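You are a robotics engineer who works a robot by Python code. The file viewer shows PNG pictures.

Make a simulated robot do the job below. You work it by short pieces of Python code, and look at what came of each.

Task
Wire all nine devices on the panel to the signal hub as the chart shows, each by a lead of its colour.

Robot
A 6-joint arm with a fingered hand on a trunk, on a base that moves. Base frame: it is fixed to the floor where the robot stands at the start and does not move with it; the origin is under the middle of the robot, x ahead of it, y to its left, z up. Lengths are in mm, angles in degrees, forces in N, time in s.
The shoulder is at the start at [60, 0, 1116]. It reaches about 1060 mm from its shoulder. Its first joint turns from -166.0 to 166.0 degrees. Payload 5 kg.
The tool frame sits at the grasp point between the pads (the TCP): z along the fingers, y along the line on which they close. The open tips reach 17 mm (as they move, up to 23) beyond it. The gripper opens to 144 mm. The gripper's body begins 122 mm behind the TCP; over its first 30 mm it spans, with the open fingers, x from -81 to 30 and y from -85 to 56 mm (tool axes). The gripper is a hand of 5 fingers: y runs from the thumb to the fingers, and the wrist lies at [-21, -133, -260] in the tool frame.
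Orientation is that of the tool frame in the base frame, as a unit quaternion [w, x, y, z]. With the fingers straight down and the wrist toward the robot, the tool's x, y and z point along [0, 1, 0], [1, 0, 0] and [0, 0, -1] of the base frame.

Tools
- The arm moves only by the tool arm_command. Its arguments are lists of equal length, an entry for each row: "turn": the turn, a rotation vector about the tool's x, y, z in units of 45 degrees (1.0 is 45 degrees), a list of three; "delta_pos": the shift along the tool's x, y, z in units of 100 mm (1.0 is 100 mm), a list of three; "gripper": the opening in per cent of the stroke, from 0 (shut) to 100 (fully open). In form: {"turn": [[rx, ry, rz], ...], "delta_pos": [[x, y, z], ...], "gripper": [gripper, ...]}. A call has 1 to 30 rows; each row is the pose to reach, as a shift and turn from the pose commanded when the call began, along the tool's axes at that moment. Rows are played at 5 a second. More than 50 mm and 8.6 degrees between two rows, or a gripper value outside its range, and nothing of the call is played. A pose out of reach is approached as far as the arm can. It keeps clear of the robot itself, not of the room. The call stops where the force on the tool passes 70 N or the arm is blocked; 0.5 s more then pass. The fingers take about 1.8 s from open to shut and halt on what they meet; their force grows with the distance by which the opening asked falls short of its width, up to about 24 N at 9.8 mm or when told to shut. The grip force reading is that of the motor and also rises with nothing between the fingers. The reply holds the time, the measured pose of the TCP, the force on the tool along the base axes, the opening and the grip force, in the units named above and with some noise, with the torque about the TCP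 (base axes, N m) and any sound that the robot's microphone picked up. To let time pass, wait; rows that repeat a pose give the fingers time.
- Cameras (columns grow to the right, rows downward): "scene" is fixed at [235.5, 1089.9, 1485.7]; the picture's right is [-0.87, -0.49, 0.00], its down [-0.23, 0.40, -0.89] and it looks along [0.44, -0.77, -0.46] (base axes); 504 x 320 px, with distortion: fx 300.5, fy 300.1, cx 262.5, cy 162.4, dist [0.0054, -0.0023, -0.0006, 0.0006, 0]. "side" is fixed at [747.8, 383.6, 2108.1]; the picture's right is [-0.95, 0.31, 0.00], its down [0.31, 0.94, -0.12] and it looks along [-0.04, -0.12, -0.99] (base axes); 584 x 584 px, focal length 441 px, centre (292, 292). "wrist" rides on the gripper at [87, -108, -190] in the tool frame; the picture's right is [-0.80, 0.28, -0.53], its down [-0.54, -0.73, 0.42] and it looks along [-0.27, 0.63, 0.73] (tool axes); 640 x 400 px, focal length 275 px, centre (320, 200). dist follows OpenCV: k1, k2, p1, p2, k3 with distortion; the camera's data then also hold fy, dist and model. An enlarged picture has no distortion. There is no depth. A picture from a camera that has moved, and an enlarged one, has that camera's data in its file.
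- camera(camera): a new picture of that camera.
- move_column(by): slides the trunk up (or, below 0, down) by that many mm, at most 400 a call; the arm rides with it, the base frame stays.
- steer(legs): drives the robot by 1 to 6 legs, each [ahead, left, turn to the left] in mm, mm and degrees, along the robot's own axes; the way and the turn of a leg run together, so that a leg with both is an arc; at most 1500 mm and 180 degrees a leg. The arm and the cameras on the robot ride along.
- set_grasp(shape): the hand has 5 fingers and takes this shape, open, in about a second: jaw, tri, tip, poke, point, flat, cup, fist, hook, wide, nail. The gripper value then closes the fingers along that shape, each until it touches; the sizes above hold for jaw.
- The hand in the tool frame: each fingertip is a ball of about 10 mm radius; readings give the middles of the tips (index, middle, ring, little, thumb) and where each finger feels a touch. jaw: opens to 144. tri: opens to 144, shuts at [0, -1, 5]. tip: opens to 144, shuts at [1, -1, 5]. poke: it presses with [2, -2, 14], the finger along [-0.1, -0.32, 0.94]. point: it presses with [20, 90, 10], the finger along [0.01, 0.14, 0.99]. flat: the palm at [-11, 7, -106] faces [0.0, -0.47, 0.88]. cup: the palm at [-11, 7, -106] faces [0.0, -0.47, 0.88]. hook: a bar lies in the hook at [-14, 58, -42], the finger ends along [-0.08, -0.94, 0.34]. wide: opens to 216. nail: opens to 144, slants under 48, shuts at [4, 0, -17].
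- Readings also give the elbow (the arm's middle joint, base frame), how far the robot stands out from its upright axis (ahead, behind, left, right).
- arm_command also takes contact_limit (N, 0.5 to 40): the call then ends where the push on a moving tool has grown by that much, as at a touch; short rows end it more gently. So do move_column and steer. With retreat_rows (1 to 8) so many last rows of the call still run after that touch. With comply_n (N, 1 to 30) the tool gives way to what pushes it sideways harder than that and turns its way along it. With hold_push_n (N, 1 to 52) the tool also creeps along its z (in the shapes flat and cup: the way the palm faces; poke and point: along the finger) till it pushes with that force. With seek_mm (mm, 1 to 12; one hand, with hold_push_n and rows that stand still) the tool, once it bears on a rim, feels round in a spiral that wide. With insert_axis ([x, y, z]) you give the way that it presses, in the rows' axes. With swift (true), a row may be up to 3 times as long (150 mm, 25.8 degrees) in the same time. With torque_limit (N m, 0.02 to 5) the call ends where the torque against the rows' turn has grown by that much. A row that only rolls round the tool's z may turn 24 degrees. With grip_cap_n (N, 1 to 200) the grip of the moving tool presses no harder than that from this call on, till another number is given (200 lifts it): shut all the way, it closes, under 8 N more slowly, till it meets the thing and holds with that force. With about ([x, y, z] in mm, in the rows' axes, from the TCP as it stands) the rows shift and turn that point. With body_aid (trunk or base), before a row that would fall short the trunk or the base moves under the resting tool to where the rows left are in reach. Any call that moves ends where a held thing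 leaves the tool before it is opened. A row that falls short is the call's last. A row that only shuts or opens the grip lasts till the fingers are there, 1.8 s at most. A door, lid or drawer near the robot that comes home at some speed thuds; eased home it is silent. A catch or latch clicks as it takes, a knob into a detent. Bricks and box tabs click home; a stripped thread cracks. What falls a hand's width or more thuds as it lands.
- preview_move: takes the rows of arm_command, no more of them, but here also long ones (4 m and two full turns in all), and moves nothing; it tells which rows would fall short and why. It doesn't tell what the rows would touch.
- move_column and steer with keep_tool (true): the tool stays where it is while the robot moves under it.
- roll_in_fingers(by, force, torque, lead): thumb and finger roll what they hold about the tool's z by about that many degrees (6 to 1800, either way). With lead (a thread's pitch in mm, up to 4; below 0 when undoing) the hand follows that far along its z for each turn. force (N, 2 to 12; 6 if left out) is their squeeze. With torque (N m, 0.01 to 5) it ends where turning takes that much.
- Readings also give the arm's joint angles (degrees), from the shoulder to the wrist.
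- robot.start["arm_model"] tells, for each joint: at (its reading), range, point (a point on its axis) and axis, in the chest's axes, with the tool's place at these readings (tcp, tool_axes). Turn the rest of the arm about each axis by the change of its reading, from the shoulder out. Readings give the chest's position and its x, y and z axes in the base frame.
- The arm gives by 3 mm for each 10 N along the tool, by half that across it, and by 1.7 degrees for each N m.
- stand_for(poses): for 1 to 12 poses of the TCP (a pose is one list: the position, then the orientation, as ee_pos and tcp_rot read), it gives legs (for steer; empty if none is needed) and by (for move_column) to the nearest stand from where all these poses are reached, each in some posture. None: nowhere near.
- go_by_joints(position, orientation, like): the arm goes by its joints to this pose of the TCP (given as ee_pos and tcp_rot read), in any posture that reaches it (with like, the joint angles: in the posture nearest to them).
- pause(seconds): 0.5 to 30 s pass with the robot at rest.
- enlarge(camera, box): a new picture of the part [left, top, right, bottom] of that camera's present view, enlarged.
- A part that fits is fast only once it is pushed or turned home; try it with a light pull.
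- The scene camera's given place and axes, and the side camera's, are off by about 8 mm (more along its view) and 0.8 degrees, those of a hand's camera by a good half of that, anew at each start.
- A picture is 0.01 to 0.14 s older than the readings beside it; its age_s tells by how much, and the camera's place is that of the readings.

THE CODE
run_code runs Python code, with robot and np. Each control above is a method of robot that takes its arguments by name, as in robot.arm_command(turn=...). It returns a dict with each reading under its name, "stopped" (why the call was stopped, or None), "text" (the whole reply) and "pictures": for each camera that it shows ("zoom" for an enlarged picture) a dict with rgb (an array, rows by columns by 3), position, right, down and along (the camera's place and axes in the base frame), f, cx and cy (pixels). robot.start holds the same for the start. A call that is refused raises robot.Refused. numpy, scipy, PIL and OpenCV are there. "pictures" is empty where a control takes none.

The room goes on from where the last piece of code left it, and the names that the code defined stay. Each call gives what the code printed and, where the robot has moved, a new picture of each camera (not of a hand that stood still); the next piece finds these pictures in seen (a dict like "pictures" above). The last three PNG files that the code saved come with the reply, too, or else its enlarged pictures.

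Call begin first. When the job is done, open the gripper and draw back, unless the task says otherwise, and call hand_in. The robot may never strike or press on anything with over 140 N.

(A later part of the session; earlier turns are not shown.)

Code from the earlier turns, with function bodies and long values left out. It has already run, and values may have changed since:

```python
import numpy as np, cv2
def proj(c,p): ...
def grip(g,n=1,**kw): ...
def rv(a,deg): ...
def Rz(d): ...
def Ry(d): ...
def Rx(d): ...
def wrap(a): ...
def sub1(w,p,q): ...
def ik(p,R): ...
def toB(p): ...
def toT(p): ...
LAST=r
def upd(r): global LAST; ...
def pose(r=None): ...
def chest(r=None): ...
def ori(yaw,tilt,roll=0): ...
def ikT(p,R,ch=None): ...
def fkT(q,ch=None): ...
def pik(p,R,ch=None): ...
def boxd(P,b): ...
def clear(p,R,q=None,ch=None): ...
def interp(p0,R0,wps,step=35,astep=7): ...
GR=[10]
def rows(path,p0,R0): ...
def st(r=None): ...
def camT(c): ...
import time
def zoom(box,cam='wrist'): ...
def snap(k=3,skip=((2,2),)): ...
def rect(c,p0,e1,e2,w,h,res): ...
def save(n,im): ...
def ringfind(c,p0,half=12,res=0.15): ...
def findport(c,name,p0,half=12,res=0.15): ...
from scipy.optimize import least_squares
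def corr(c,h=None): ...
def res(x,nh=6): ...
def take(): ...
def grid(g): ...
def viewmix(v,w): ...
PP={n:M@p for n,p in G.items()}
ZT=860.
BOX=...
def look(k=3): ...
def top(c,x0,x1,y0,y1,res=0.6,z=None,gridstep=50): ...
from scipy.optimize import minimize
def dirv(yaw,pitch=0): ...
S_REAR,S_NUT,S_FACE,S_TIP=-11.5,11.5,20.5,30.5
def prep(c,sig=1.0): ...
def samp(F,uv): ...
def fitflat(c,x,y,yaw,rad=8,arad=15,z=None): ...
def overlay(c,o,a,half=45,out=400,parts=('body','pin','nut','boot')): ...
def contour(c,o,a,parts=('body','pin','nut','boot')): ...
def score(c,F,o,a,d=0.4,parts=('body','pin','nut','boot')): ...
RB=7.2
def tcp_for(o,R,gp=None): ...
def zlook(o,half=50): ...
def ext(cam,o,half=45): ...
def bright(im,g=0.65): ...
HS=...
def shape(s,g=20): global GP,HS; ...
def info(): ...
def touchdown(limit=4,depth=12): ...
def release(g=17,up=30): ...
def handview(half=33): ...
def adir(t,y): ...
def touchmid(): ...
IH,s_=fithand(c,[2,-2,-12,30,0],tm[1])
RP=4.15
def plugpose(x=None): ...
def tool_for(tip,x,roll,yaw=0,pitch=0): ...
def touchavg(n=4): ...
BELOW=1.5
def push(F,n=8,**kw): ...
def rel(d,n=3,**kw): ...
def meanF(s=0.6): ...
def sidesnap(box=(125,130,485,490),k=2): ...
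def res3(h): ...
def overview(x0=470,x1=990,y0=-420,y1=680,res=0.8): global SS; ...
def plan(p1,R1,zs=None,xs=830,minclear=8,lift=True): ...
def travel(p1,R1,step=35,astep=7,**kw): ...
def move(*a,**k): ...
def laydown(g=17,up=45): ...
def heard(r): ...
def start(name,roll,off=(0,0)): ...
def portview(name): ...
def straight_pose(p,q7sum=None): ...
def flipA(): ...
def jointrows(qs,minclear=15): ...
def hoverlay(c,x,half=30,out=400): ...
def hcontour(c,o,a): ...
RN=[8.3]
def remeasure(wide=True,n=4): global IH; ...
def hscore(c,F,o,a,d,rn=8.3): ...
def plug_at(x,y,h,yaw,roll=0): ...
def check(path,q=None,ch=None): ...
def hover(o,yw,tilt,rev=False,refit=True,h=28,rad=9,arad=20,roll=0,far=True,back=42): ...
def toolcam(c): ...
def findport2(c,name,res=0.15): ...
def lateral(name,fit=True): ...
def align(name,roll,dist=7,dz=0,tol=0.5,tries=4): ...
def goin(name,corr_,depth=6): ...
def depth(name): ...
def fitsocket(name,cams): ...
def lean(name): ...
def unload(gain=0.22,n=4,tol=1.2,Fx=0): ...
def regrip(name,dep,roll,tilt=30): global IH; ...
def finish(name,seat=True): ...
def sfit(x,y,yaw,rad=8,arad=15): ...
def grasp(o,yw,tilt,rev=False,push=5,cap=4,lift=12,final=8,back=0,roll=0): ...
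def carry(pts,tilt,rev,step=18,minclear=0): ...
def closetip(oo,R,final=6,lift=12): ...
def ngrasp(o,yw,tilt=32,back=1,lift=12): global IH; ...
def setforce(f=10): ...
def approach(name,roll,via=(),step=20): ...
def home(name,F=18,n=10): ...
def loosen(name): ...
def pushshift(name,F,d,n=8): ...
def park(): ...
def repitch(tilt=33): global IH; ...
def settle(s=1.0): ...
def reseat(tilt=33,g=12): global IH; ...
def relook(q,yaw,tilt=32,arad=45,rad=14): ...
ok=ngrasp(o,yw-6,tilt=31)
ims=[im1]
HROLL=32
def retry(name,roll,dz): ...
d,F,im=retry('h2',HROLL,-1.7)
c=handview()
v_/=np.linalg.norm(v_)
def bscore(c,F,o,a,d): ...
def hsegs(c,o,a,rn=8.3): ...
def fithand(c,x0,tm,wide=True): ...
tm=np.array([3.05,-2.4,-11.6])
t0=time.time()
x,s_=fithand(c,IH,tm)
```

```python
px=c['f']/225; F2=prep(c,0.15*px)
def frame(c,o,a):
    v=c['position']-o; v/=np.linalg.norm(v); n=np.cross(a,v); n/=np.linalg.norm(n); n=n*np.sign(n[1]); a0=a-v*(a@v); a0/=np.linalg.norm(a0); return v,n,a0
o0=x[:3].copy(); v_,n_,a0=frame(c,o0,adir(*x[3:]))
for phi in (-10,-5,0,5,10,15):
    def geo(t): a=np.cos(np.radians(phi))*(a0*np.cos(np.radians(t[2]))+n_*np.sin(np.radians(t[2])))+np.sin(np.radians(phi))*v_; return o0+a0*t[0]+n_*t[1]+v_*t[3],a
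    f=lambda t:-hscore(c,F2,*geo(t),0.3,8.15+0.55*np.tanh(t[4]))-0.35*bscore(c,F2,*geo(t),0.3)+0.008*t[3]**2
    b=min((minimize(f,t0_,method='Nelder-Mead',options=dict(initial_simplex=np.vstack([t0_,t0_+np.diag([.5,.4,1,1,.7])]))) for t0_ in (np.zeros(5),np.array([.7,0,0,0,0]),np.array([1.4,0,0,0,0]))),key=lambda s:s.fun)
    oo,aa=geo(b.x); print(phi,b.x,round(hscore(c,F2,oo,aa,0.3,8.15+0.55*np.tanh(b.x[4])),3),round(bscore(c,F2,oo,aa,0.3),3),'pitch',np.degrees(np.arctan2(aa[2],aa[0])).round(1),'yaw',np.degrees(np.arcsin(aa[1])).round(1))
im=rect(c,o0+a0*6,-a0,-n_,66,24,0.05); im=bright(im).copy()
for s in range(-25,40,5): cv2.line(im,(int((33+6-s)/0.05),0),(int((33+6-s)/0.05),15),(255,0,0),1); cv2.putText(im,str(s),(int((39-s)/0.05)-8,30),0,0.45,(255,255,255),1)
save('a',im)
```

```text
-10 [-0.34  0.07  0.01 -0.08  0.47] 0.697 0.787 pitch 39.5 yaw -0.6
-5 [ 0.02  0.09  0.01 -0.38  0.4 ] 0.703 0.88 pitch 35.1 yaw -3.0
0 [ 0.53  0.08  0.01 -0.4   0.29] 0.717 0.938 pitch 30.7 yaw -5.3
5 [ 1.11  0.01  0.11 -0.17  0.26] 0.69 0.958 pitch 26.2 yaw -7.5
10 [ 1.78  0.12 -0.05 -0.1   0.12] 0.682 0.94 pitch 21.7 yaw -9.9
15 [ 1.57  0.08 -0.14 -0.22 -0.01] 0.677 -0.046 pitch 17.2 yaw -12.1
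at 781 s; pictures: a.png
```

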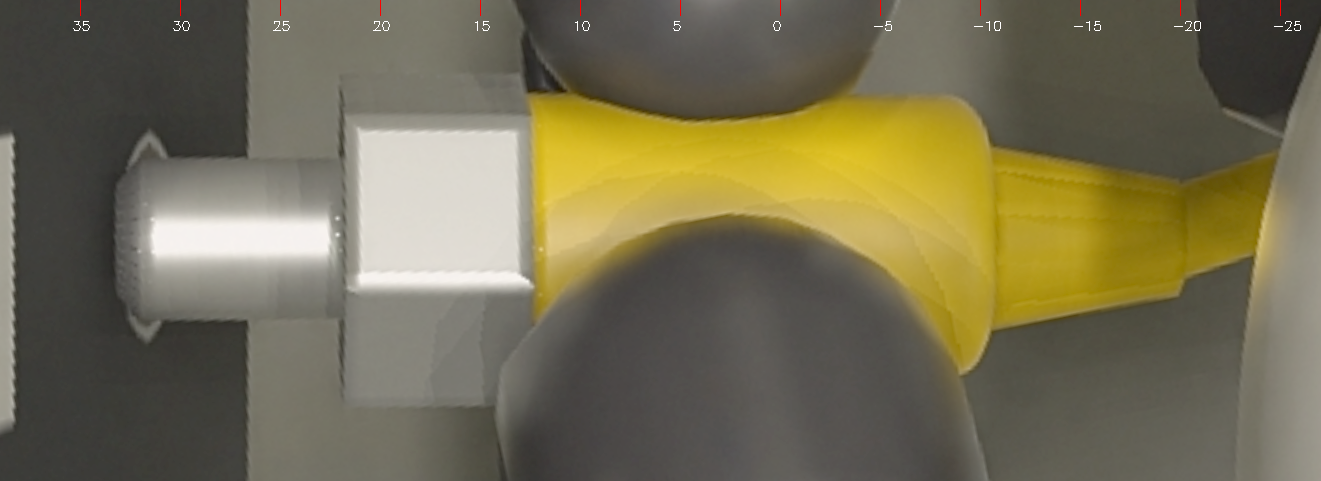

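```python
def bend(c,o,a):
    "out-of-view tilt from the bend of the colour edge between nut and body"
    oo=o+a*S_NUT; v,n,a0=frame(c,oo,a); res=0.08
    im=rect(c,oo,-a0,-n,8,16,res).astype(np.float32); L=np.log(im+12); ch=(L-L.mean(2,keepdims=True)); ch=cv2.GaussianBlur(ch,(0,0),1.0,sigmaY=2.5)
    ss=4-np.arange(im.shape[1])*res; nn=8-np.arange(im.shape[0])*res; rows_=np.where((nn>-2.8)&(nn<6.7))[0][::3]
    S=[];N=[];K=[]
    for j in rows_:
        A=ch[j][(ss>1.6)&(ss<3.2)].mean(0); B=ch[j][(ss<-1.4)&(ss>-2.6)].mean(0); d=B-A; k=np.linalg.norm(d)
        g=np.gradient(ch[j]@d/(k*k+1e-6)); m=(np.abs(ss)<1.8); i=np.argmax(np.where(m,g,-9)); w=np.clip(g[max(0,i-5):i+6],0,None)**2
        S.append((ss[max(0,i-5):i+6]*w).sum()/(w.sum()+1e-9)); N.append(nn[j]); K.append(k)
    S,N,K=map(np.array,(S,N,K)); X=np.c_[np.ones_like(N),np.sqrt(7.7**2-N**2)]
    so=least_squares(lambda b:X@b-S,[np.median(S),0],loss='cauchy',f_scale=0.08); r=X@so.x-S; sd=1.5*np.median(np.abs(r))
    phi=-np.degrees(np.arctan(so.x[1])); sig=np.degrees(max(sd,0.03)/np.std(X[:,1])/2.2)
    return phi,sig,so.x[0],float(np.median(K))
def fithand(c,x0,tm,wide=True):
    px=c['f']/225; PH=[None]
    def cost(x,F,d):
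        a=adir(x[3],x[4]); dn=np.array([-a[2],0,a[0]]); e=x[:3]-tm; e=e-a*(a@e)
        k=-hscore(c,F,x[:3],a,d,8.15+0.55*np.tanh(x[5]))-0.3*bscore(c,F,x[:3],a,d)+0.008*(e[1]/1.0)**2+0.008*((e@dn-BELOW)/1.0)**2+0.01*(x[4]/7)**2
        if PH[0] is not None:
            v=c['position']-(x[:3]+a*S_NUT); v/=np.linalg.norm(v); k+=0.03*((np.degrees(np.arcsin(a@v))-PH[0])/PH[1])**2
        return k
    def nm(x,FF,d): return minimize(cost,x,args=(FF,d),method='Nelder-Mead',options=dict(initial_simplex=np.vstack([x,x+np.diag([.6,.6,.6,2.5,2.5,.7])+np.outer([0,0,0,1,0,0],[0,0,0,0,1.3,0])]),xatol=.04,fatol=2e-4))
    F=prep(c,0.6*px); cand=[]
    for dt in (np.arange(-28,29,4) if wide else (-9,-6,-3,0,3,6,9)):
        t=x0[3]-1.8*x0[4]+dt; a=adir(t,0); dn=np.array([-a[2],0,a[0]])
        for ds in np.arange(-8,7,1.5):
            for dz in (-3,-1.5,0,1.5,3):
                x=np.r_[tm+a*ds+dn*(BELOW+dz),t,0,0]; cand.append((cost(x,F,0.8),x))
    cand.sort(key=lambda t:t[0]); F2=prep(c,0.15*px)
    best=min((nm(nm(x,F,0.7).x,F2,0.3) for _,x in cand[:4]),key=lambda s:s.fun); x=best.x
    for it in range(2):
        a=adir(x[3],x[4]); phi,sig,s0,k=bend(c,x[:3],a); PH[:]=[phi,max(sig,1.0)]
        v,n,a0=frame(c,x[:3]+a*S_NUT,a); w=1/(1+(sig/8)**2); ph=np.radians(w*phi+(1-w)*np.degrees(np.arcsin(a@v))); a1=a0*np.cos(ph)+v*np.sin(ph)
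        x=x.copy(); x[3]=np.degrees(np.arctan2(a1[2],a1[0])); x[4]=np.degrees(np.arcsin(a1[1])); x[:3]+=a0*np.clip(s0,-1.5,1.5)*w
        best=nm(nm(x,F2,0.4).x,F2,0.28); x=best.x
    RN[0]=8.15+0.55*np.tanh(x[5]); print('  bend',round(phi,1),'+-',round(sig,1),'k',round(k,2),end=' ')
    return x[:5],-best.fun
RP=4.07; S_TIP=32.3
x,s_=fithand(c,IH,tm); print(x,s_); print(plugpose(x)[0]-PP['h2'],plugpose(x)[1]); IH=x
save('a',hoverlay(c,x,out=900))
```

```text
bend 1.2 +- 0.7 k 0.9 [ -1.54  -1.76 -11.68  26.79  -7.13] 0.9713662447975191
[1.78 0.15 1.04] [0.98 0.   0.2 ]
at 781 s; pictures: a.png
```

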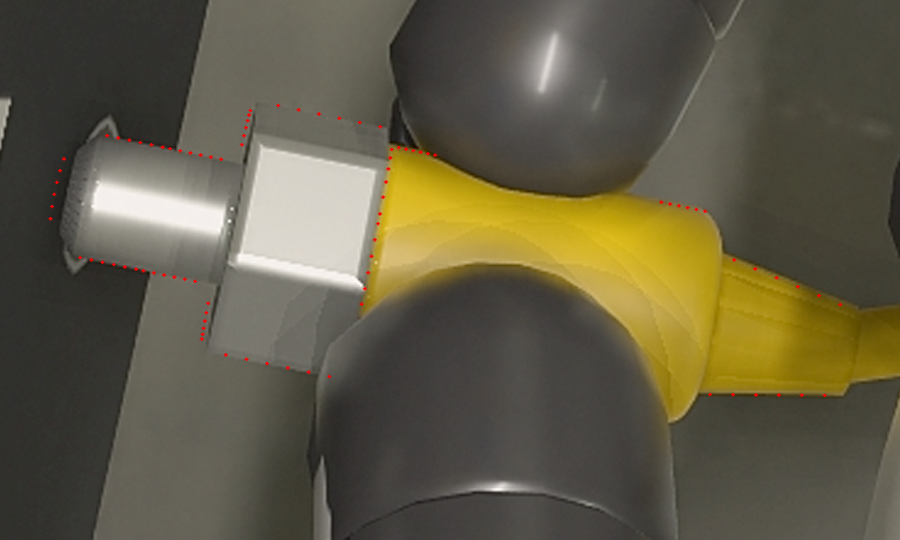

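```python
import inspect
def hsegs(c,o,a,rn=8.3):
    v=c['position']-o; v/=np.linalg.norm(v); n=np.cross(a,v); n/=np.linalg.norm(n)
    if n[1]<0: n=-n
    u=v-a*(a@v); u/=np.linalg.norm(u); S=[]; t=np.linspace(0,1,6)[:,None]
    def side(s0,s1,r0,r1,w,sgs=(1,-1)):
        for sg in sgs: S.append((o+a*(s0+(s1-s0)*t)+sg*n*(r0+(r1-r0)*t),n,w))
    def arc(s,r,w,l0,l1):
        th=np.radians(l0+(l1-l0)*t); S.append((o+a*s+r*(n*np.sin(th)+u*np.cos(th)),a,w))
    side(8.5,11,RB,RB,0.5,(1,)); side(-9.5,-7,RB,RB,0.5,(1,)); side(-20,-12.5,3.0,4.4,1); side(22.5,26,RP,RP,0.8); side(26.5,30,RP,RP,1); side(12.5,19.5,rn,rn,1)
    arc(S_NUT,7.6,0.2,-25,15); arc(S_NUT,7.6,0.2,20,65); arc(20.7,8.0,0.3,-70,-40); arc(20.7,8.0,0.3,40,70)
    tt=-2+4*t; S.append((o+a*(32.0-0.03*tt*tt)+n*tt,a,0.3))
    return np.array([s[0] for s in S]),np.array([s[1] for s in S])[:,None],np.array([s[2] for s in S])
S_TIP=31.8
def goin(name,corr_,depth=7):
    tip,a=plugpose(); L=PP[name][0]+depth-tip[0]; p,R=pose()
    D=[corr_+[1.0,0,0]]; n=int(np.ceil((L-1)/2.0))
    D+=[corr_+[1+(L-1)*(i+1)/n,0,0] for i in range(n)]
    r=upd(robot.arm_command(turn=[[0,0,0]]*len(D),delta_pos=[(R.T@d/100).tolist() for d in D],gripper=[0]*len(D),contact_limit=4.5,grip_cap_n=12))
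    F=meanF(); d=plugpose()[0]-PP[name]; print('after',d,'F',F,'stopped' if r['stopped'] else '',heard(r)); return d[0],F
d,F,im=retry('h2',HROLL,0)
save('a',np.hstack([im,portview('h2')]))
```

```text
bend 3.3 +- 0.8 k 1.2 in hand [ -0.68  -2.07 -11.21  24.63  -8.28] 1.01 touch [  3.55  -2.8  -11.45] 13.0 w 2.7 8.5
 lateral 1.29 along [-0.    1.    0.08] score 0.55 port seen [0.   0.07 1.61] tip [-4.33  1.52 -0.35] dir [1.   0.   0.04]
after [ 4.11 -0.21  1.1 ] F [-1.31 -1.09 -1.92] stopped []
  w 3.1 gf 11.6 touch [[7.6, 4.8, -7.6], None, None, None, [6.1, -10.3, -7.9]] meanF [-1.3 -1.1 -1.9] snd []
at 788 s; pictures: scene, wrist, side, a.png
```

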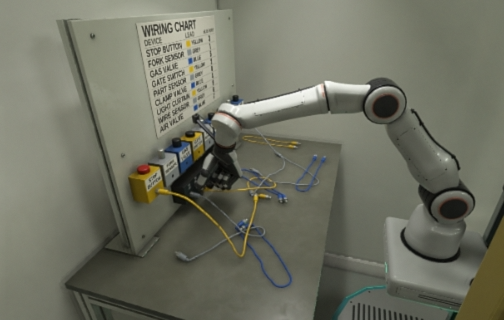

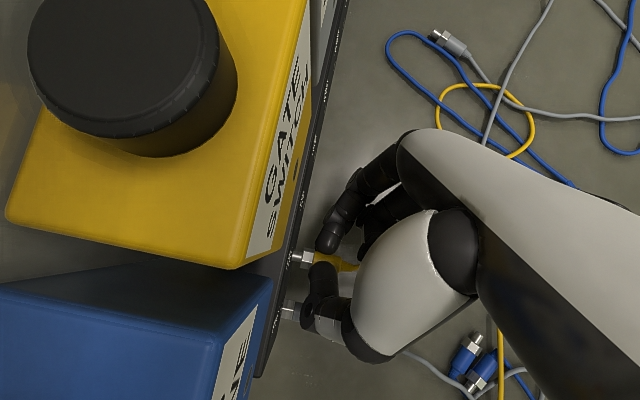

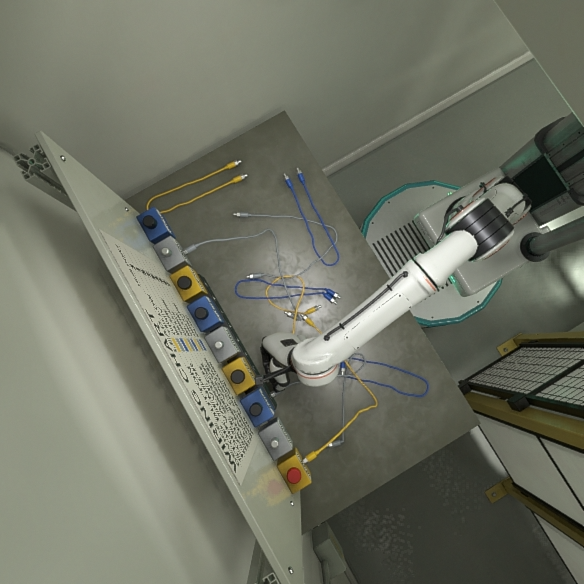

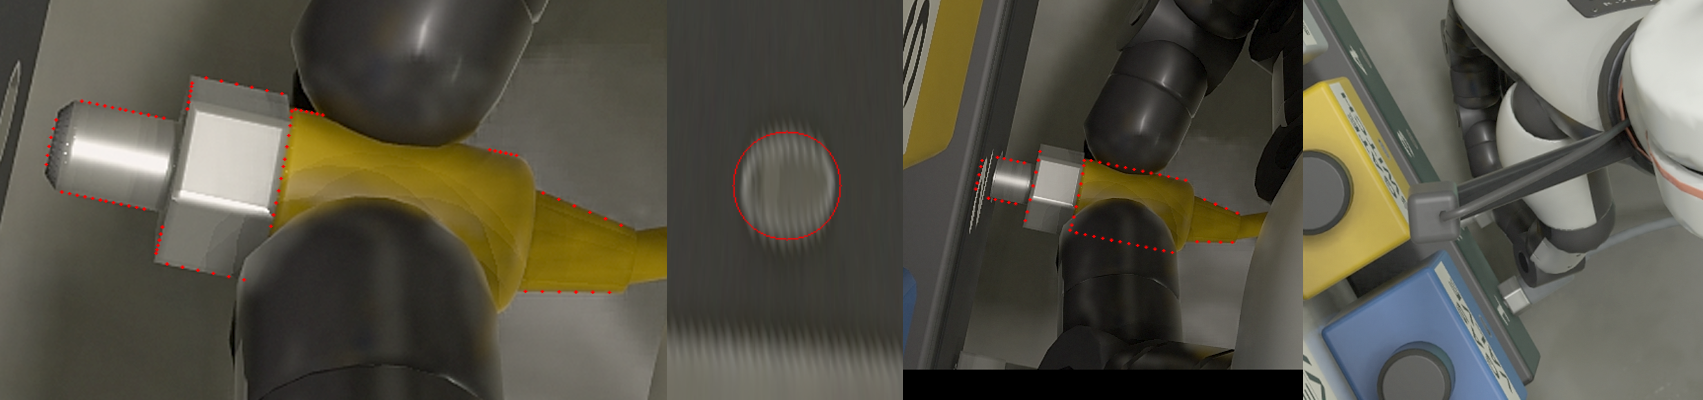

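```python
for i in range(1,10):
    y=PP['d%d'%i][1]; r_,h_=[(19,1116),(8,1136),(13,1132)][(i-1)%3]
    BOX['knob%d'%i]=([963-r_,y-r_,1095],[963+r_,y+r_,h_])
BOX['dev']=([935,-240,1026],[995,487,1102])
p,R=pose(); print(clear(p,R), 'camera',p+R@HS[18,:3], clear(p+[9,0,0],R))
print([ (k,round(float(boxd(p+[9,0,0]+R@HS[18,:3],BOX[k]))-24)) for k in ('knob3','knob4','dev')])
p,R=pose(); n=6
r=upd(robot.arm_command(turn=[[0,0,0]]*n,delta_pos=[(R.T@[0,-0.003,-0.006]).tolist()]*n,gripper=[0]*n,hold_push_n=9,insert_axis=(R.T@[1,0,0]).tolist(),grip_cap_n=16))
print(depth('h2'),toT(r['contact_force']),heard(r)); info()
save('a',portview('h2'))
```

```text
(10.5, 'hub', 3) camera [ 918.84  234.11 1167.32] (1.5, 'hub', 3)
[('knob3', 34), ('knob4', 31), ('dev', 42)]
[ 7.64 -0.9   0.75] [-8.48 -0.72 -1.2 ] []
  w 2.4 gf 15.6 touch [[5.0, 4.6, -8.4], None, None, None, [6.1, -10.2, -8.2]] meanF [-6.  -0.8 -1.3] snd []
at 789 s; pictures: scene, wrist, side, a.png
```

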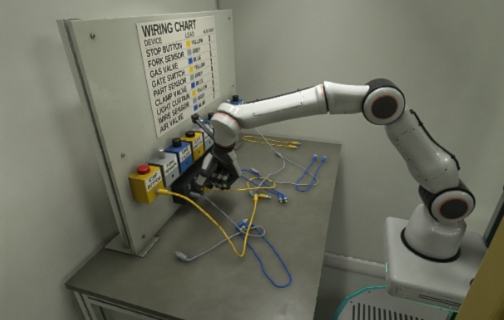

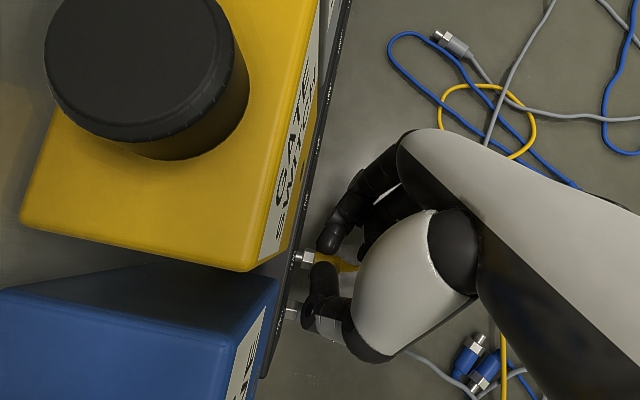

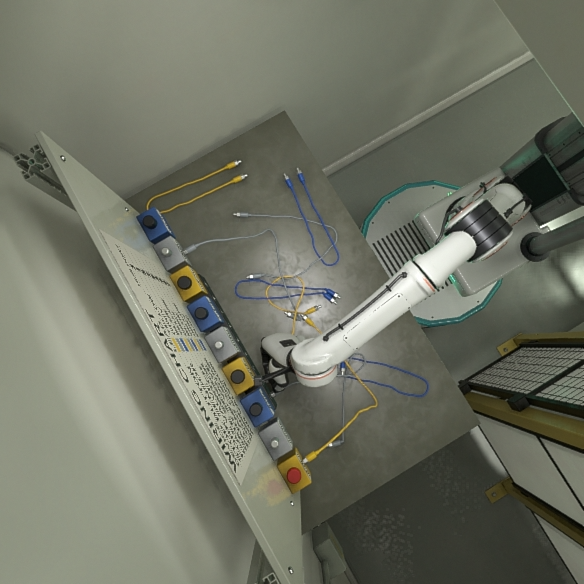

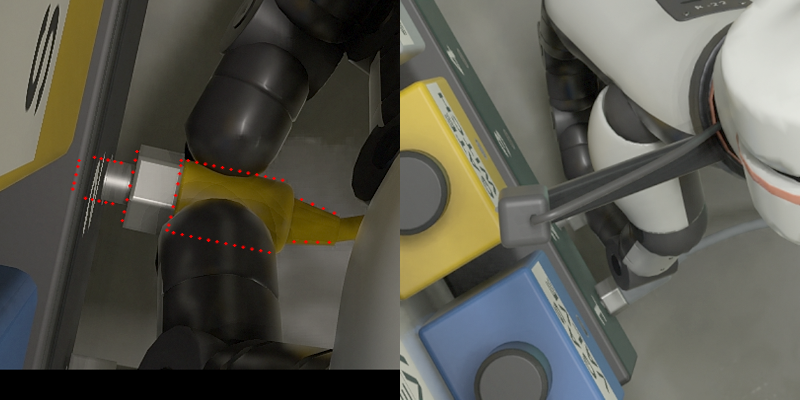

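```python
def loosen(name):
    upd(grip(0,1,grip_cap_n=12)); unload(Fx=-1,n=3,tol=1.5)
    GR[0]=13; upd(grip(13,3)); settle(0.6)
def regrip(name,dep,roll,tilt=30):
    global IH
    IH=np.array([2.5,-1.5,-16.3,tilt,0.])
    move([tool_for(PP[name]+[dep,0,-0.5],IH,roll)],step=3,astep=3,force=True,contact_limit=6); settle(0.6); print(' regrip at',depth(name),LAST.get('touch'))
    GR[0]=0; upd(grip(0,4,grip_cap_n=4)); unload(n=2,tol=1.0); upd(grip(0,2,grip_cap_n=12)); settle(0.5); info()
loosen('h2'); regrip('h2',7,HROLL)
sn=pushshift('h2',24,[0,1.0,1.2],n=10)
save('a',portview('h2'))
```

```text
unloaded [ 1.21 -0.58  0.79]
 regrip at [ 7.31 -0.97 -0.31] None
 unloaded [-0.38 -0.84 -0.27]
  w 7.8 gf 11.4 touch [[4.5, 7.0, -15.5], None, None, None, [3.8, -6.9, -14.9]] meanF [-0.3 -0.5 -0.1] snd []
 push [16.43 -0.28  1.61] [-23.45  -0.24   0.3 ] ['heard: snap'] None
  w 8.6 gf 24.3 touch [[5.8, 6.9, -13.3], None, None, None, [1.6, -6.7, -14.5]] meanF [-19.3  -1.8  -0.1] snd ['heard: snap']
at 805 s; pictures: scene, wrist, side, a.png
```

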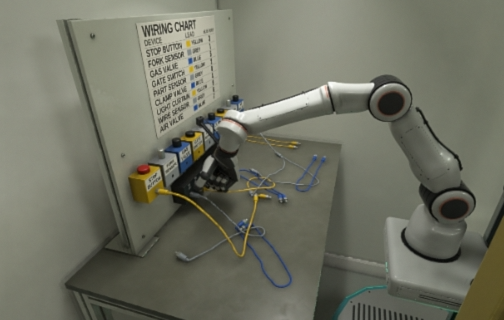

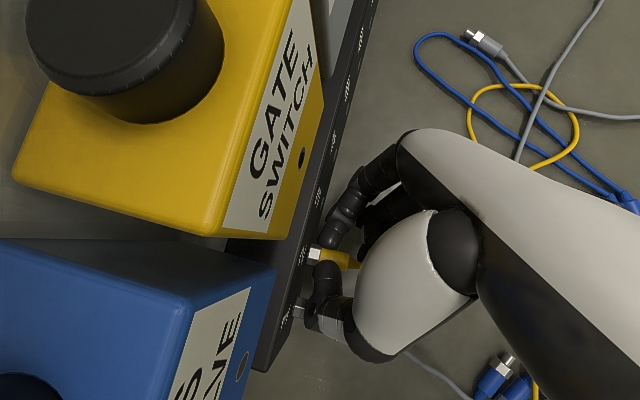

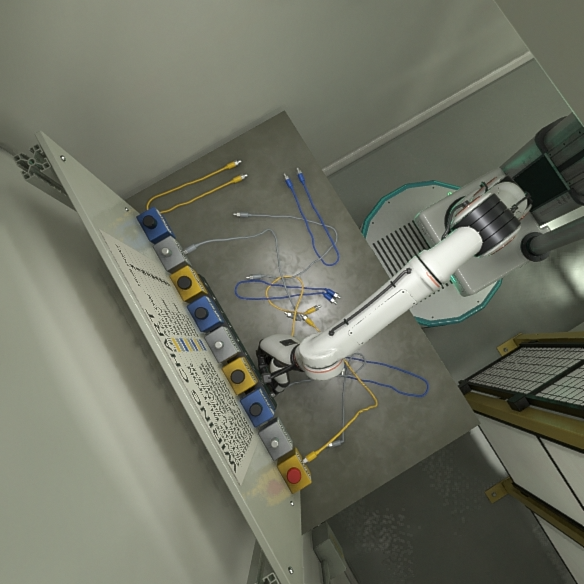

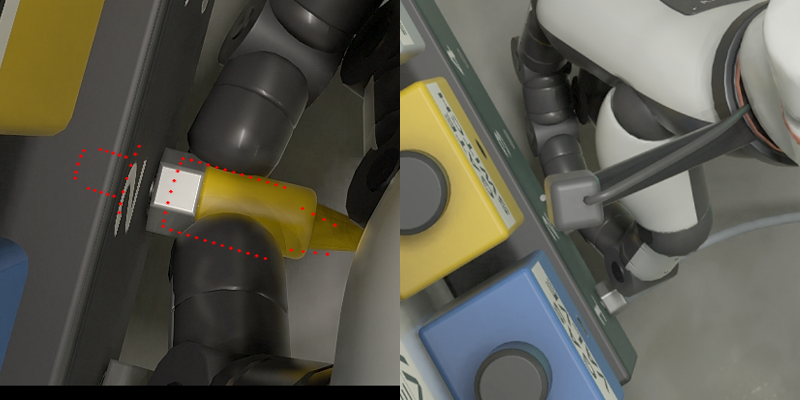

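```python
print(finish('h2',seat=False))
def park(): travel([640,-200,1080],ori(70,5)); settle(0.8)
park()
save('a',overview(470,990,-300,560,0.6))
```

```text
pull [ 8.28 -1.75 -1.63] moved -3.6 FAST
True
at 822 s; pictures: scene, wrist, side, a.png
```

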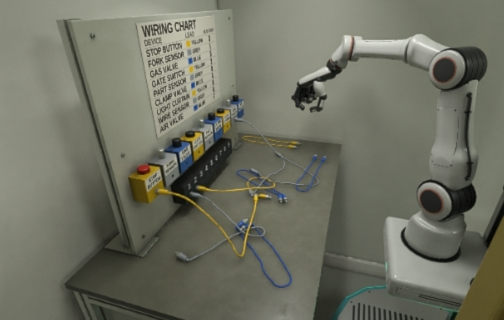

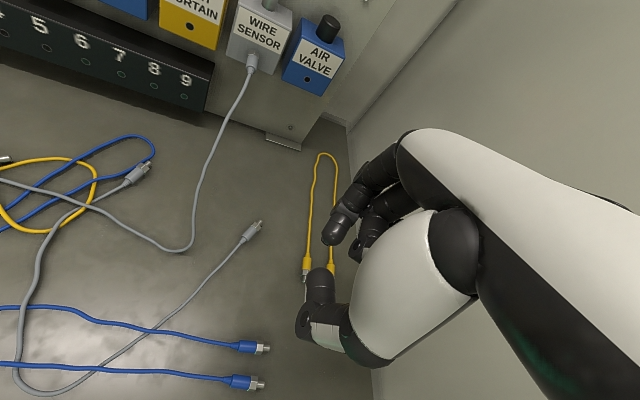

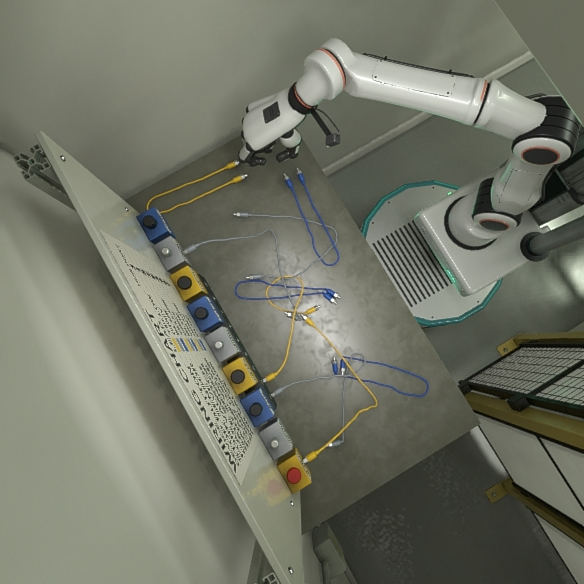

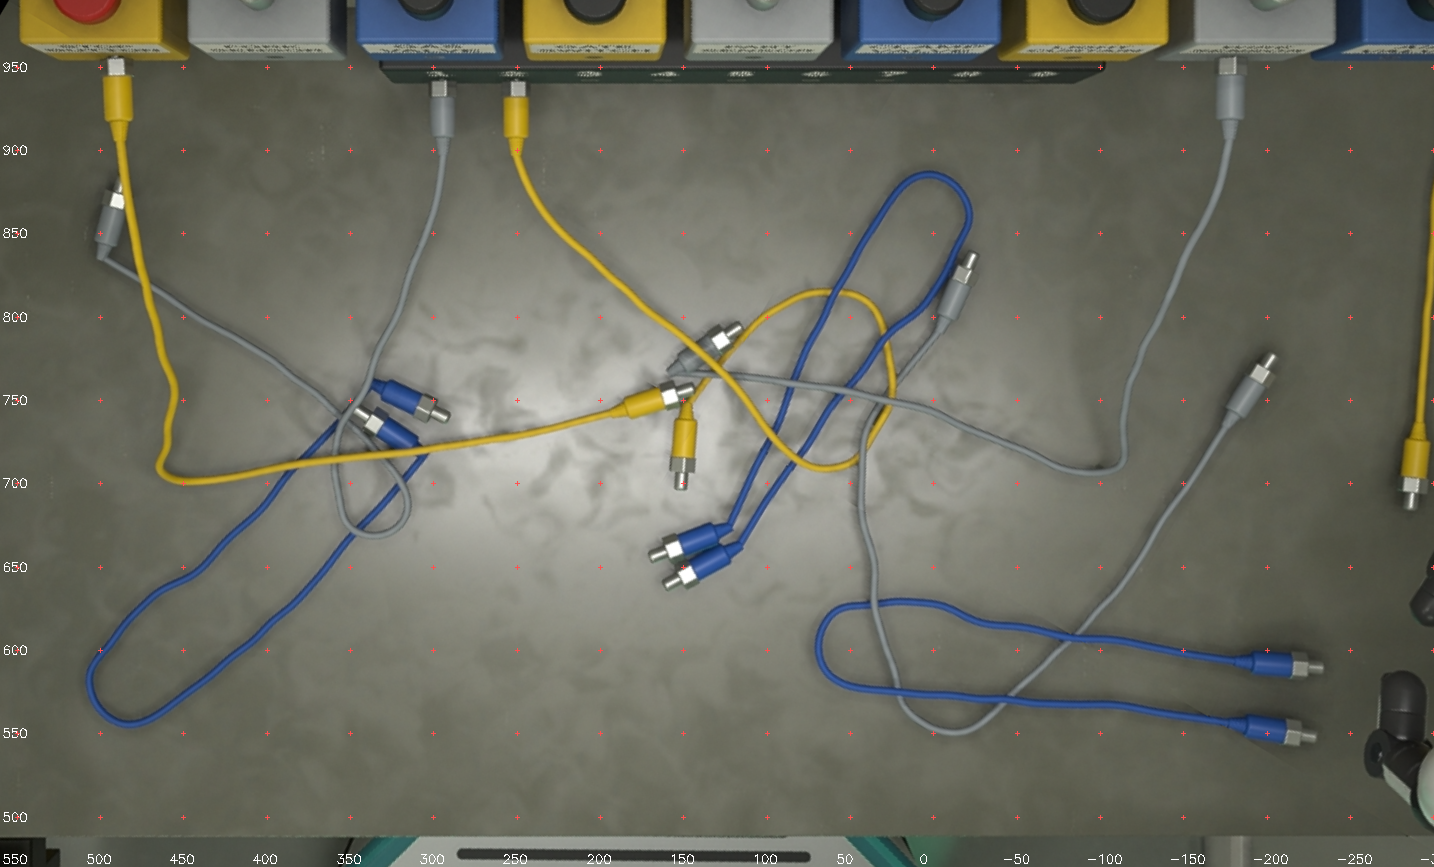

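```python
o,yw=sfit(748,175,-76)
for y_ in (-70,-76,-82):
    R=ori(y_,31); p=tcp_for([o[0],o[1],ZT+12],R); s=[t for t in ikT(p,R) if t[0][5]>0]
    print(y_,pik(p,R),clear(p,R,s[0][0]) if s else None)
```

```text
sfit [748.27 173.65 867.5 ] -73.2 0.91
-70 [([-17, 48, 66, -76, 132, 141], 31), ([-17, 48, 66, -159, -132, 58], 5)] (3.0, 'table', 3)
-76 [([-16, 51, 60, -78, 139, 139], 25), ([-16, 51, 60, -152, -139, 66], 12)] (3.0, 'table', 3)
-82 [([-15, 54, 55, -82, 148, 136], 16), ([-15, 54, 55, -142, -148, 76], 16)] (3.0, 'table', 3)
at 822 s; pictures: none, as the robot has not moved
```

```python
GR[0]=18
_=hover(o,-78,31,refit=False,h=40); c=zlook(o); o,yw,s_=fitflat(c,o[0],o[1],yw,4,10); print(o,yw,s_); im1=overlay(c,o,dirv(yw),half=60)
ok=ngrasp(o,-81,tilt=31,back=3); print(ok); st()
ims=[im1]
if ok: setforce(); ims.append(remeasure(n=3))
save('a',np.hstack(ims))
```

```text
Traceback (most recent call last):
  File "code111", line 3, in <module>
    _=hover(o,-78,31,refit=False,h=40); c=zlook(o); o,yw,s_=fitflat(c,o[0],o[1],yw,4,10); print(o,yw,s_); im1=overlay(c,o,dirv(yw),half=60)
  File "code62", line 14, in hover
    if far: travel(tcp_for(o-b+[0,0,55],R),R,xs=860)
            ~~~~~~^^^^^^^^^^^^^^^^^^^^^^^^^^^^^^^^^^
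  File "code48", line 24, in travel
    _,wps,c=plan(p1,R1,**kw); return move(wps,step=step,astep=astep,minclear=-3)
            ~~~~^^^^^^^^^^^^
  File "code48", line 21, in plan
    if best is None: raise RuntimeError('no plan')
                     ^^^^^^^^^^^^^^^^^^^^^^^^^^^^^
RuntimeError: no plan
at 822 s; pictures: none, as the robot has not moved
```

```python
def trunk(z):
    d=z-chest()[0][2]
    if abs(d)>5: upd(robot.move_column(by=float(d),keep_tool=True)); settle(0.6)
trunk(1115)
travel([730,190,960],ori(-30,25))
_=hover(o,-78,31,refit=False,h=40); c=zlook(o); o,yw,s_=fitflat(c,o[0],o[1],yw,4,10); print(o,yw,s_); im1=overlay(c,o,dirv(yw),half=60)
ok=ngrasp(o,-81,tilt=31,back=3); print(ok); st()
ims=[im1]
if ok: setforce(); ims.append(remeasure(n=3))
save('a',np.hstack(ims))
```

```text
[748.46 172.96 867.5 ] -74.57733688720313 1.3791958340916075
pinch centre [746.86 175.   871.69] err [ 0.73 -1.26] None
  w 5.5 gf 20.4 touch [[3.4, 5.1, -14.8], None, None, None, [4.1, -8.1, -14.1]] meanF [-0.1 -0.1  0.1] snd []
True
t 847.5 p [747.8 170.7 866.3] F [ 0.1 -1.2 -0.2] w 5.5 gf 20.4 q [-15, 61, 0, 59, -67, 128, 154]
  bend -2.3 +- 0.7 k 1.06 in hand [  2.45  -2.15 -12.64  29.21  -5.71] 1.14 touch [  2.95  -1.7  -14.55] 13.4 w 5.5 10.3
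at 850 s; pictures: scene, wrist, side, a.png
```

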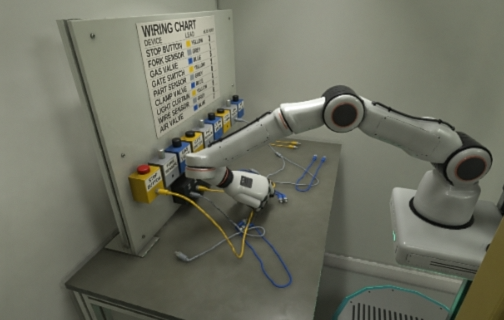

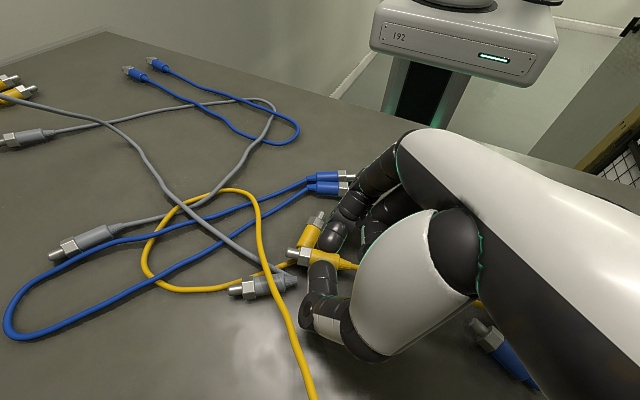

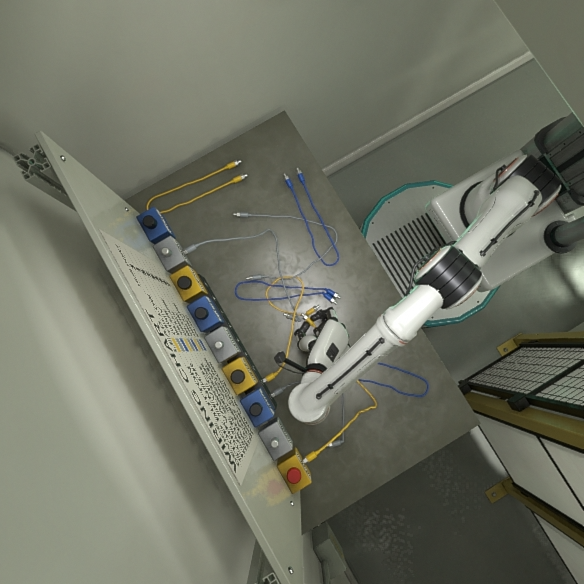

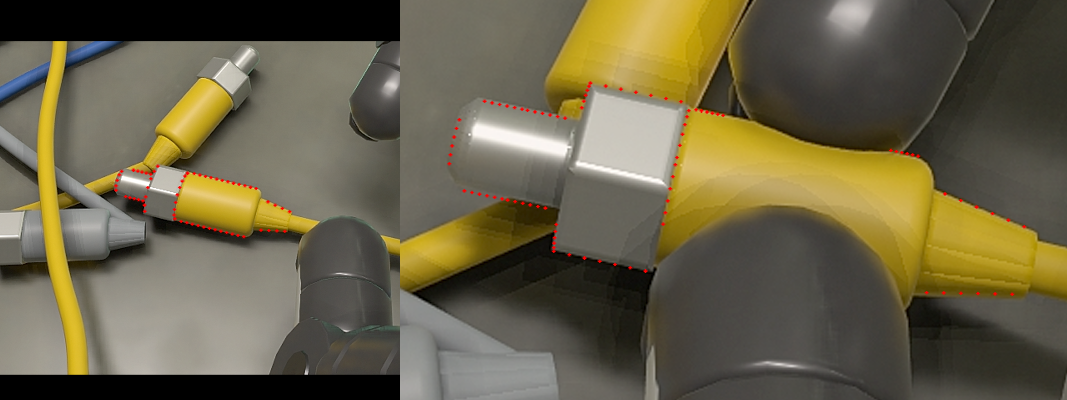

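```python
def enter(name,roll):
    ims=[]
    for k,dz in enumerate((0,-1.6,1.6)):
        if k: rel([-7,0,0],2); setforce()
        cr,im=align(name,roll,dz=dz); d,F=goin(name,cr); ims=[im]
        if d>2.9: break
        if LAST['gripper_width']<2.5: print('grip too marginal'); return False,ims
    else: return False,ims
    for Fp in (9,13):
        if d>6.5: break
        p,R=pose(); n=6; sh=np.clip(F*[0,0.25,0.25],-0.8,0.8)
        r=upd(robot.arm_command(turn=[[0,0,0]]*n,delta_pos=[(R.T@sh/100).tolist()]*n,gripper=[0]*n,hold_push_n=Fp,insert_axis=(R.T@[1,0,0]).tolist(),grip_cap_n=16))
        d=depth(name)[0]; F=toT(r['mean force'])*0; print(' deepen',depth(name),toT(r['contact_force']),heard(r))
    return d>6.0,ims
def seat(name,roll):
    loosen(name); regrip(name,7,roll)
    sn=pushshift(name,24,[0,1.0,1.2],n=10)
    return sn
p,R=pose()
approach('h3',HROLL,via=[(p+[0,0,45],R),plug_at(760,190,100,-45,5),plug_at(820,190,115,-5,HROLL)])
ok,ims=enter('h3',HROLL); print(ok); info()
save('a',np.hstack(ims+[portview('h3')]))
```

```text
bend -0.0 +- 0.7 k 1.03 in hand [  2.58  -2.3  -12.28  26.13  -5.19] 1.0 touch [  2.95  -1.8  -14.3 ] 13.4 w 5.5 10.4
  bend 0.1 +- 0.7 k 1.12 in hand [  2.65  -2.33 -12.44  26.16  -5.32] 0.97 touch [  3.2   -1.4  -14.85] 12.4 w 5.5 10.1
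 lateral 1.59 along [-0.    1.    0.07] score 0.63 port seen [0.   0.5  2.09] tip [-8.23  2.3  -0.71] dir [ 1. -0.  0.]
  bend 0.2 +- 0.7 k 1.14 in hand [  2.5   -2.12 -12.08  26.18  -5.32] 0.99 touch [  3.2   -1.6  -14.05] 12.6 w 5.5 9.9
 lateral -0.33 along [-0.    1.    0.09] score 0.47 port seen [ 0.   -2.28 11.04] tip [-6.41 -1.78  0.94] dir [ 1. -0.  0.]
  weak port match
  bend 0.2 +- 0.7 k 1.14 in hand [  2.32  -2.25 -12.22  26.51  -6.23] 0.99 touch [  3.    -1.55 -14.3 ] 13.1 w 5.7 10.1
 lateral 2.48 along [-0.    1.    0.07] score 0.43 port seen [ 0.   -1.48 14.43] tip [-6.39  2.07 -0.12] dir [1.   0.02 0.01]
  weak port match
  bend 0.3 +- 0.7 k 1.13 in hand [  2.22  -2.06 -11.95  26.43  -6.25] 0.98 touch [  3.05  -1.45 -13.8 ] 13.1 w 5.7 9.4
 lateral 1.48 along [-0.    1.    0.08] score 0.42 port seen [ 0.   -1.4  14.74] tip [-6.05  1.26 -0.53] dir [1.   0.02 0.01]
  weak port match
after [ 4.58 -1.13  0.89] F [-3.2   0.5  -0.05]  []
 deepen [ 8.05 -0.29 -0.61] [-7.82  1.7   1.6 ] []
True
  w 5.3 gf 15.9 touch [[3.7, 4.5, -13.8], None, None, None, [3.7, -9.2, -12.3]] meanF [-5.5  0.9  0.4] snd []
at 870 s; pictures: scene, wrist, side, a.png
```

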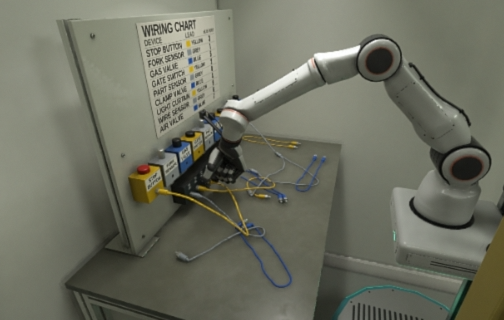

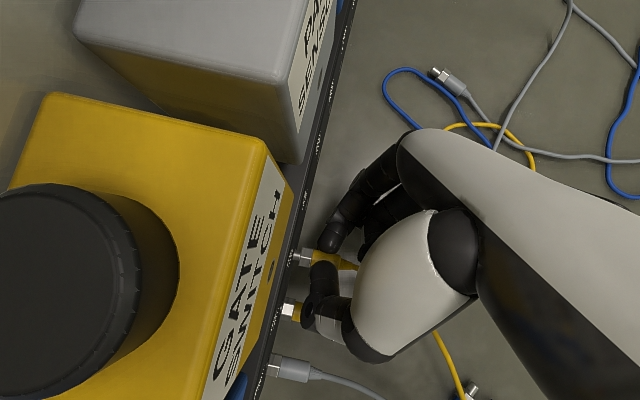

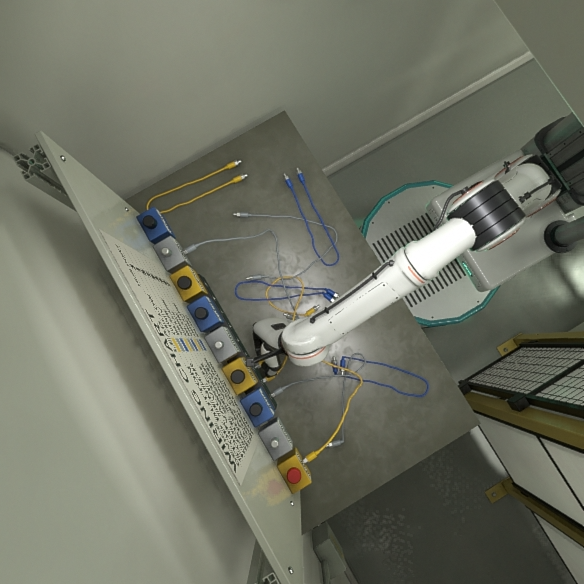

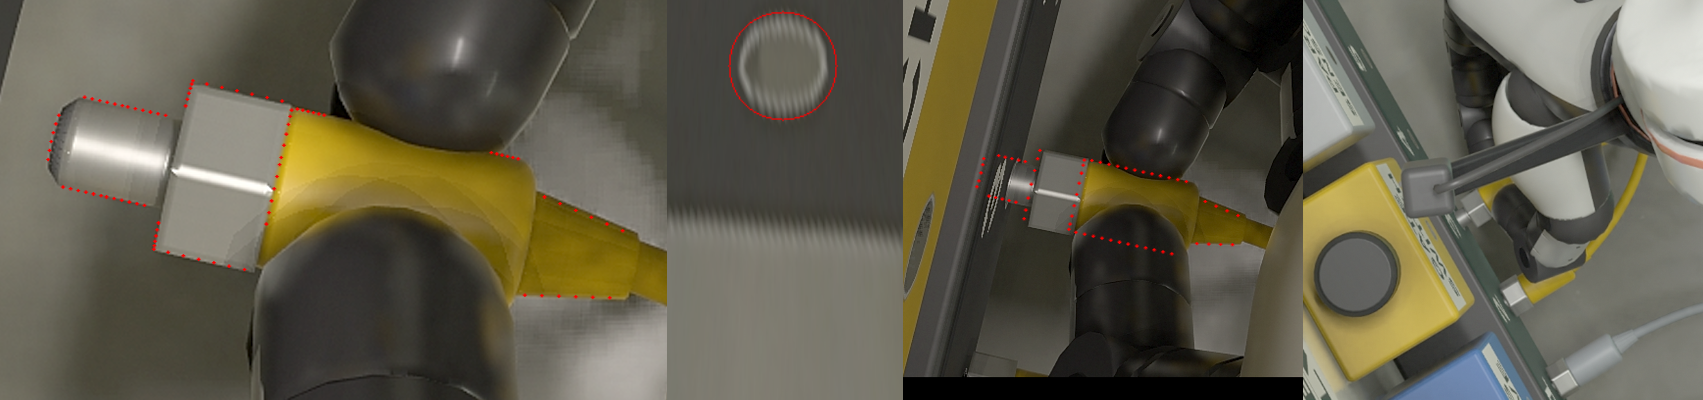

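```python
def align(name,roll,dist=8,dz=0,tries=4):
    port=PP[name]
    move([tool_for(port-[dist,0,-dz],IH,roll)],step=5,astep=3,minclear=-5)
    for i in range(tries):
        e,e1,s_,im,pim=lateral(name); tip,a=plugpose(); e2=np.cross(e1,[1,0,0]); e2=e2*np.sign(e2[2])
        ev=(tip-port)@e2-dz; em=(tip-port)@e1
        if s_<0.35 or abs(e-em)>3: e=em; print('  weak port match')
        if np.degrees(np.arccos(a[0]))>3.5 and i<tries-1:
            move([tool_for(port-[dist,0,-dz],IH,roll)],step=5,astep=3,minclear=-5); continue
        corr_=-e*e1-0.7*ev*e2
        if abs(e)<1.8 and abs(ev)<2.5 or i==tries-1: break
        rel(corr_,2)
    return corr_,np.hstack([im,cv2.resize(pim,(236,400))])
def seat(name,roll):
    if LAST['gripper_width']>4.4 and pushshift(name,24,[0,1.0,1.0],n=9): return True
    loosen(name); regrip(name,7,roll)
    return pushshift(name,24,[0,1.0,1.2],n=10)
sn=seat('h3',HROLL); im=portview('h3')
if sn:
    print(finish('h3',seat=False)); park(); save('b',overview(470,990,-300,560,0.6))
save('a',im)
```

```text
push [14.79 -0.64  1.03] [-14.5   -0.15  -0.7 ] ['heard: snap'] None
  w 6.0 gf 24.3 touch [[4.2, 5.7, -11.0], None, None, None, [0.6, -8.9, -14.0]] meanF [-22.1   0.4  -1.1] snd ['heard: snap']
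 pull [ 4.16 -1.94 -3.52] moved -2.7 FAST
True
at 889 s; pictures: scene, wrist, side, b.png, a.png
```

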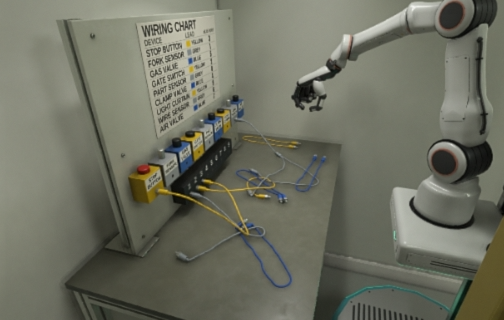

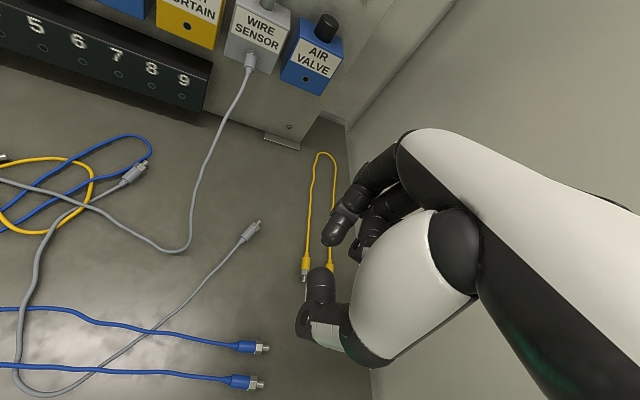

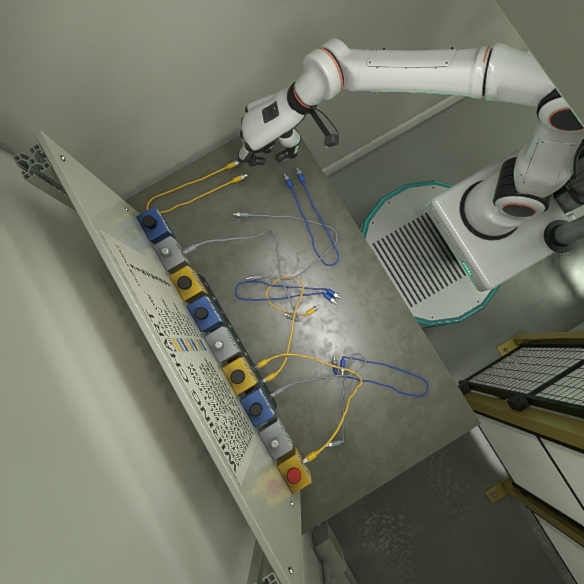

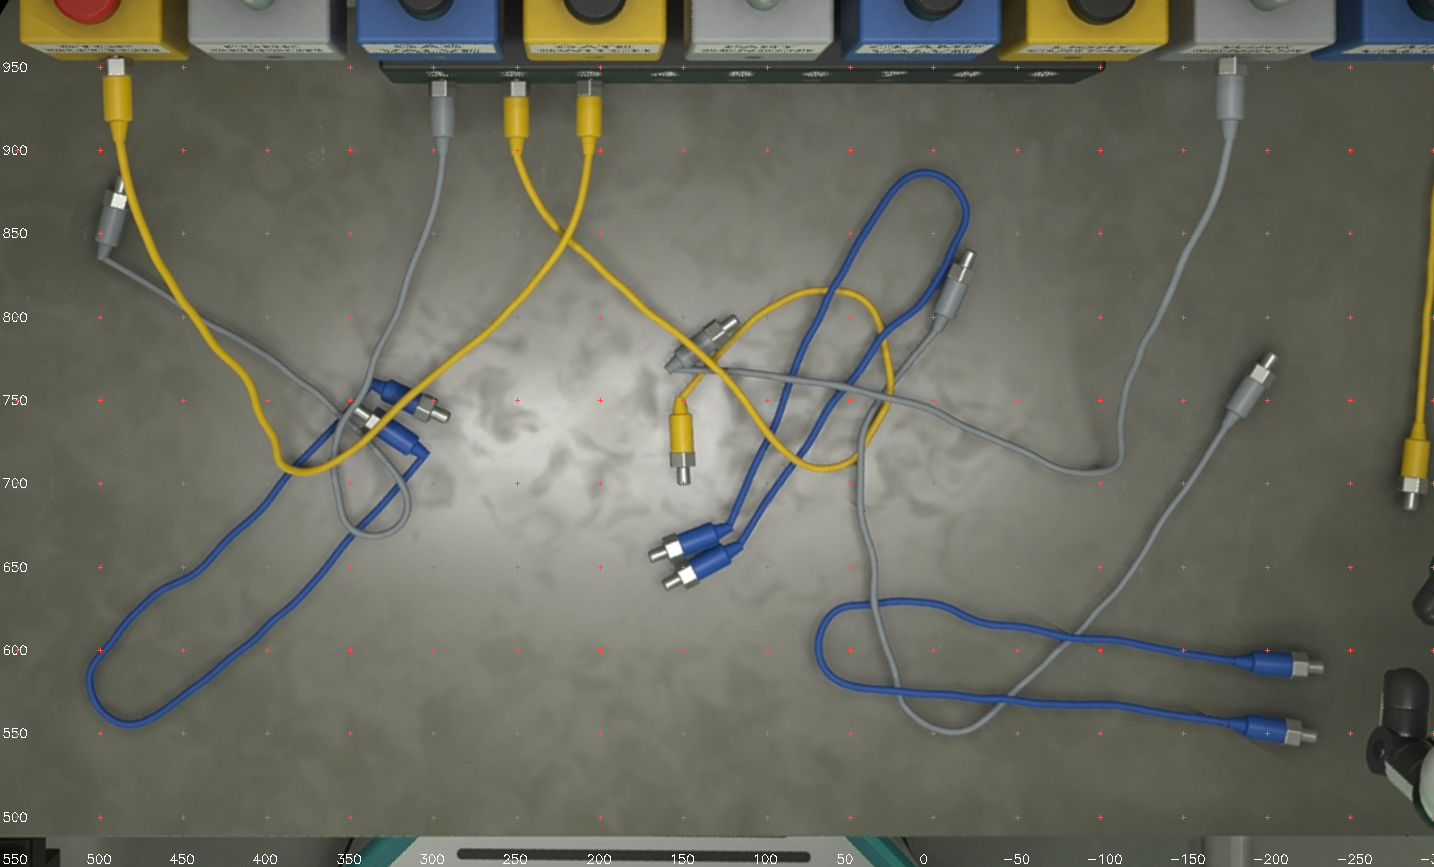

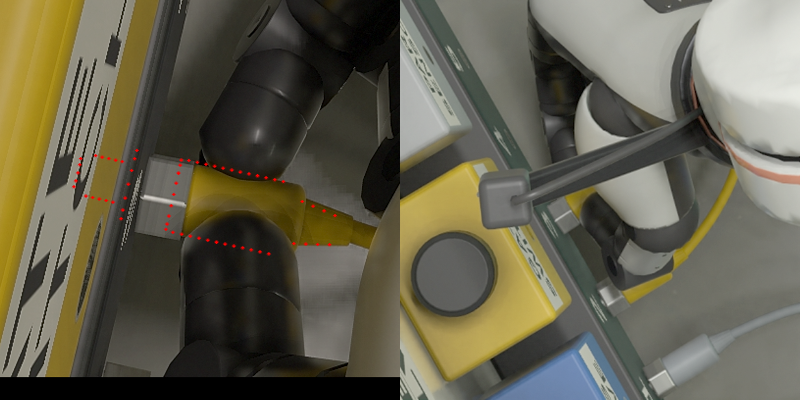

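```python
trunk(1000)
travel([700,20,990],ori(80,10)); v=look(); st()
save('a',top(v,560,900,-50,400,0.4))
```

```text
t 895.5 p [699.5  20.6 987.9] F [ 1.1  0.7 -0.7] w 21.7 gf 0.1 q [26, -1, 0, 112, 18, 44, -43]
at 896 s; pictures: scene, wrist, side, a.png
```

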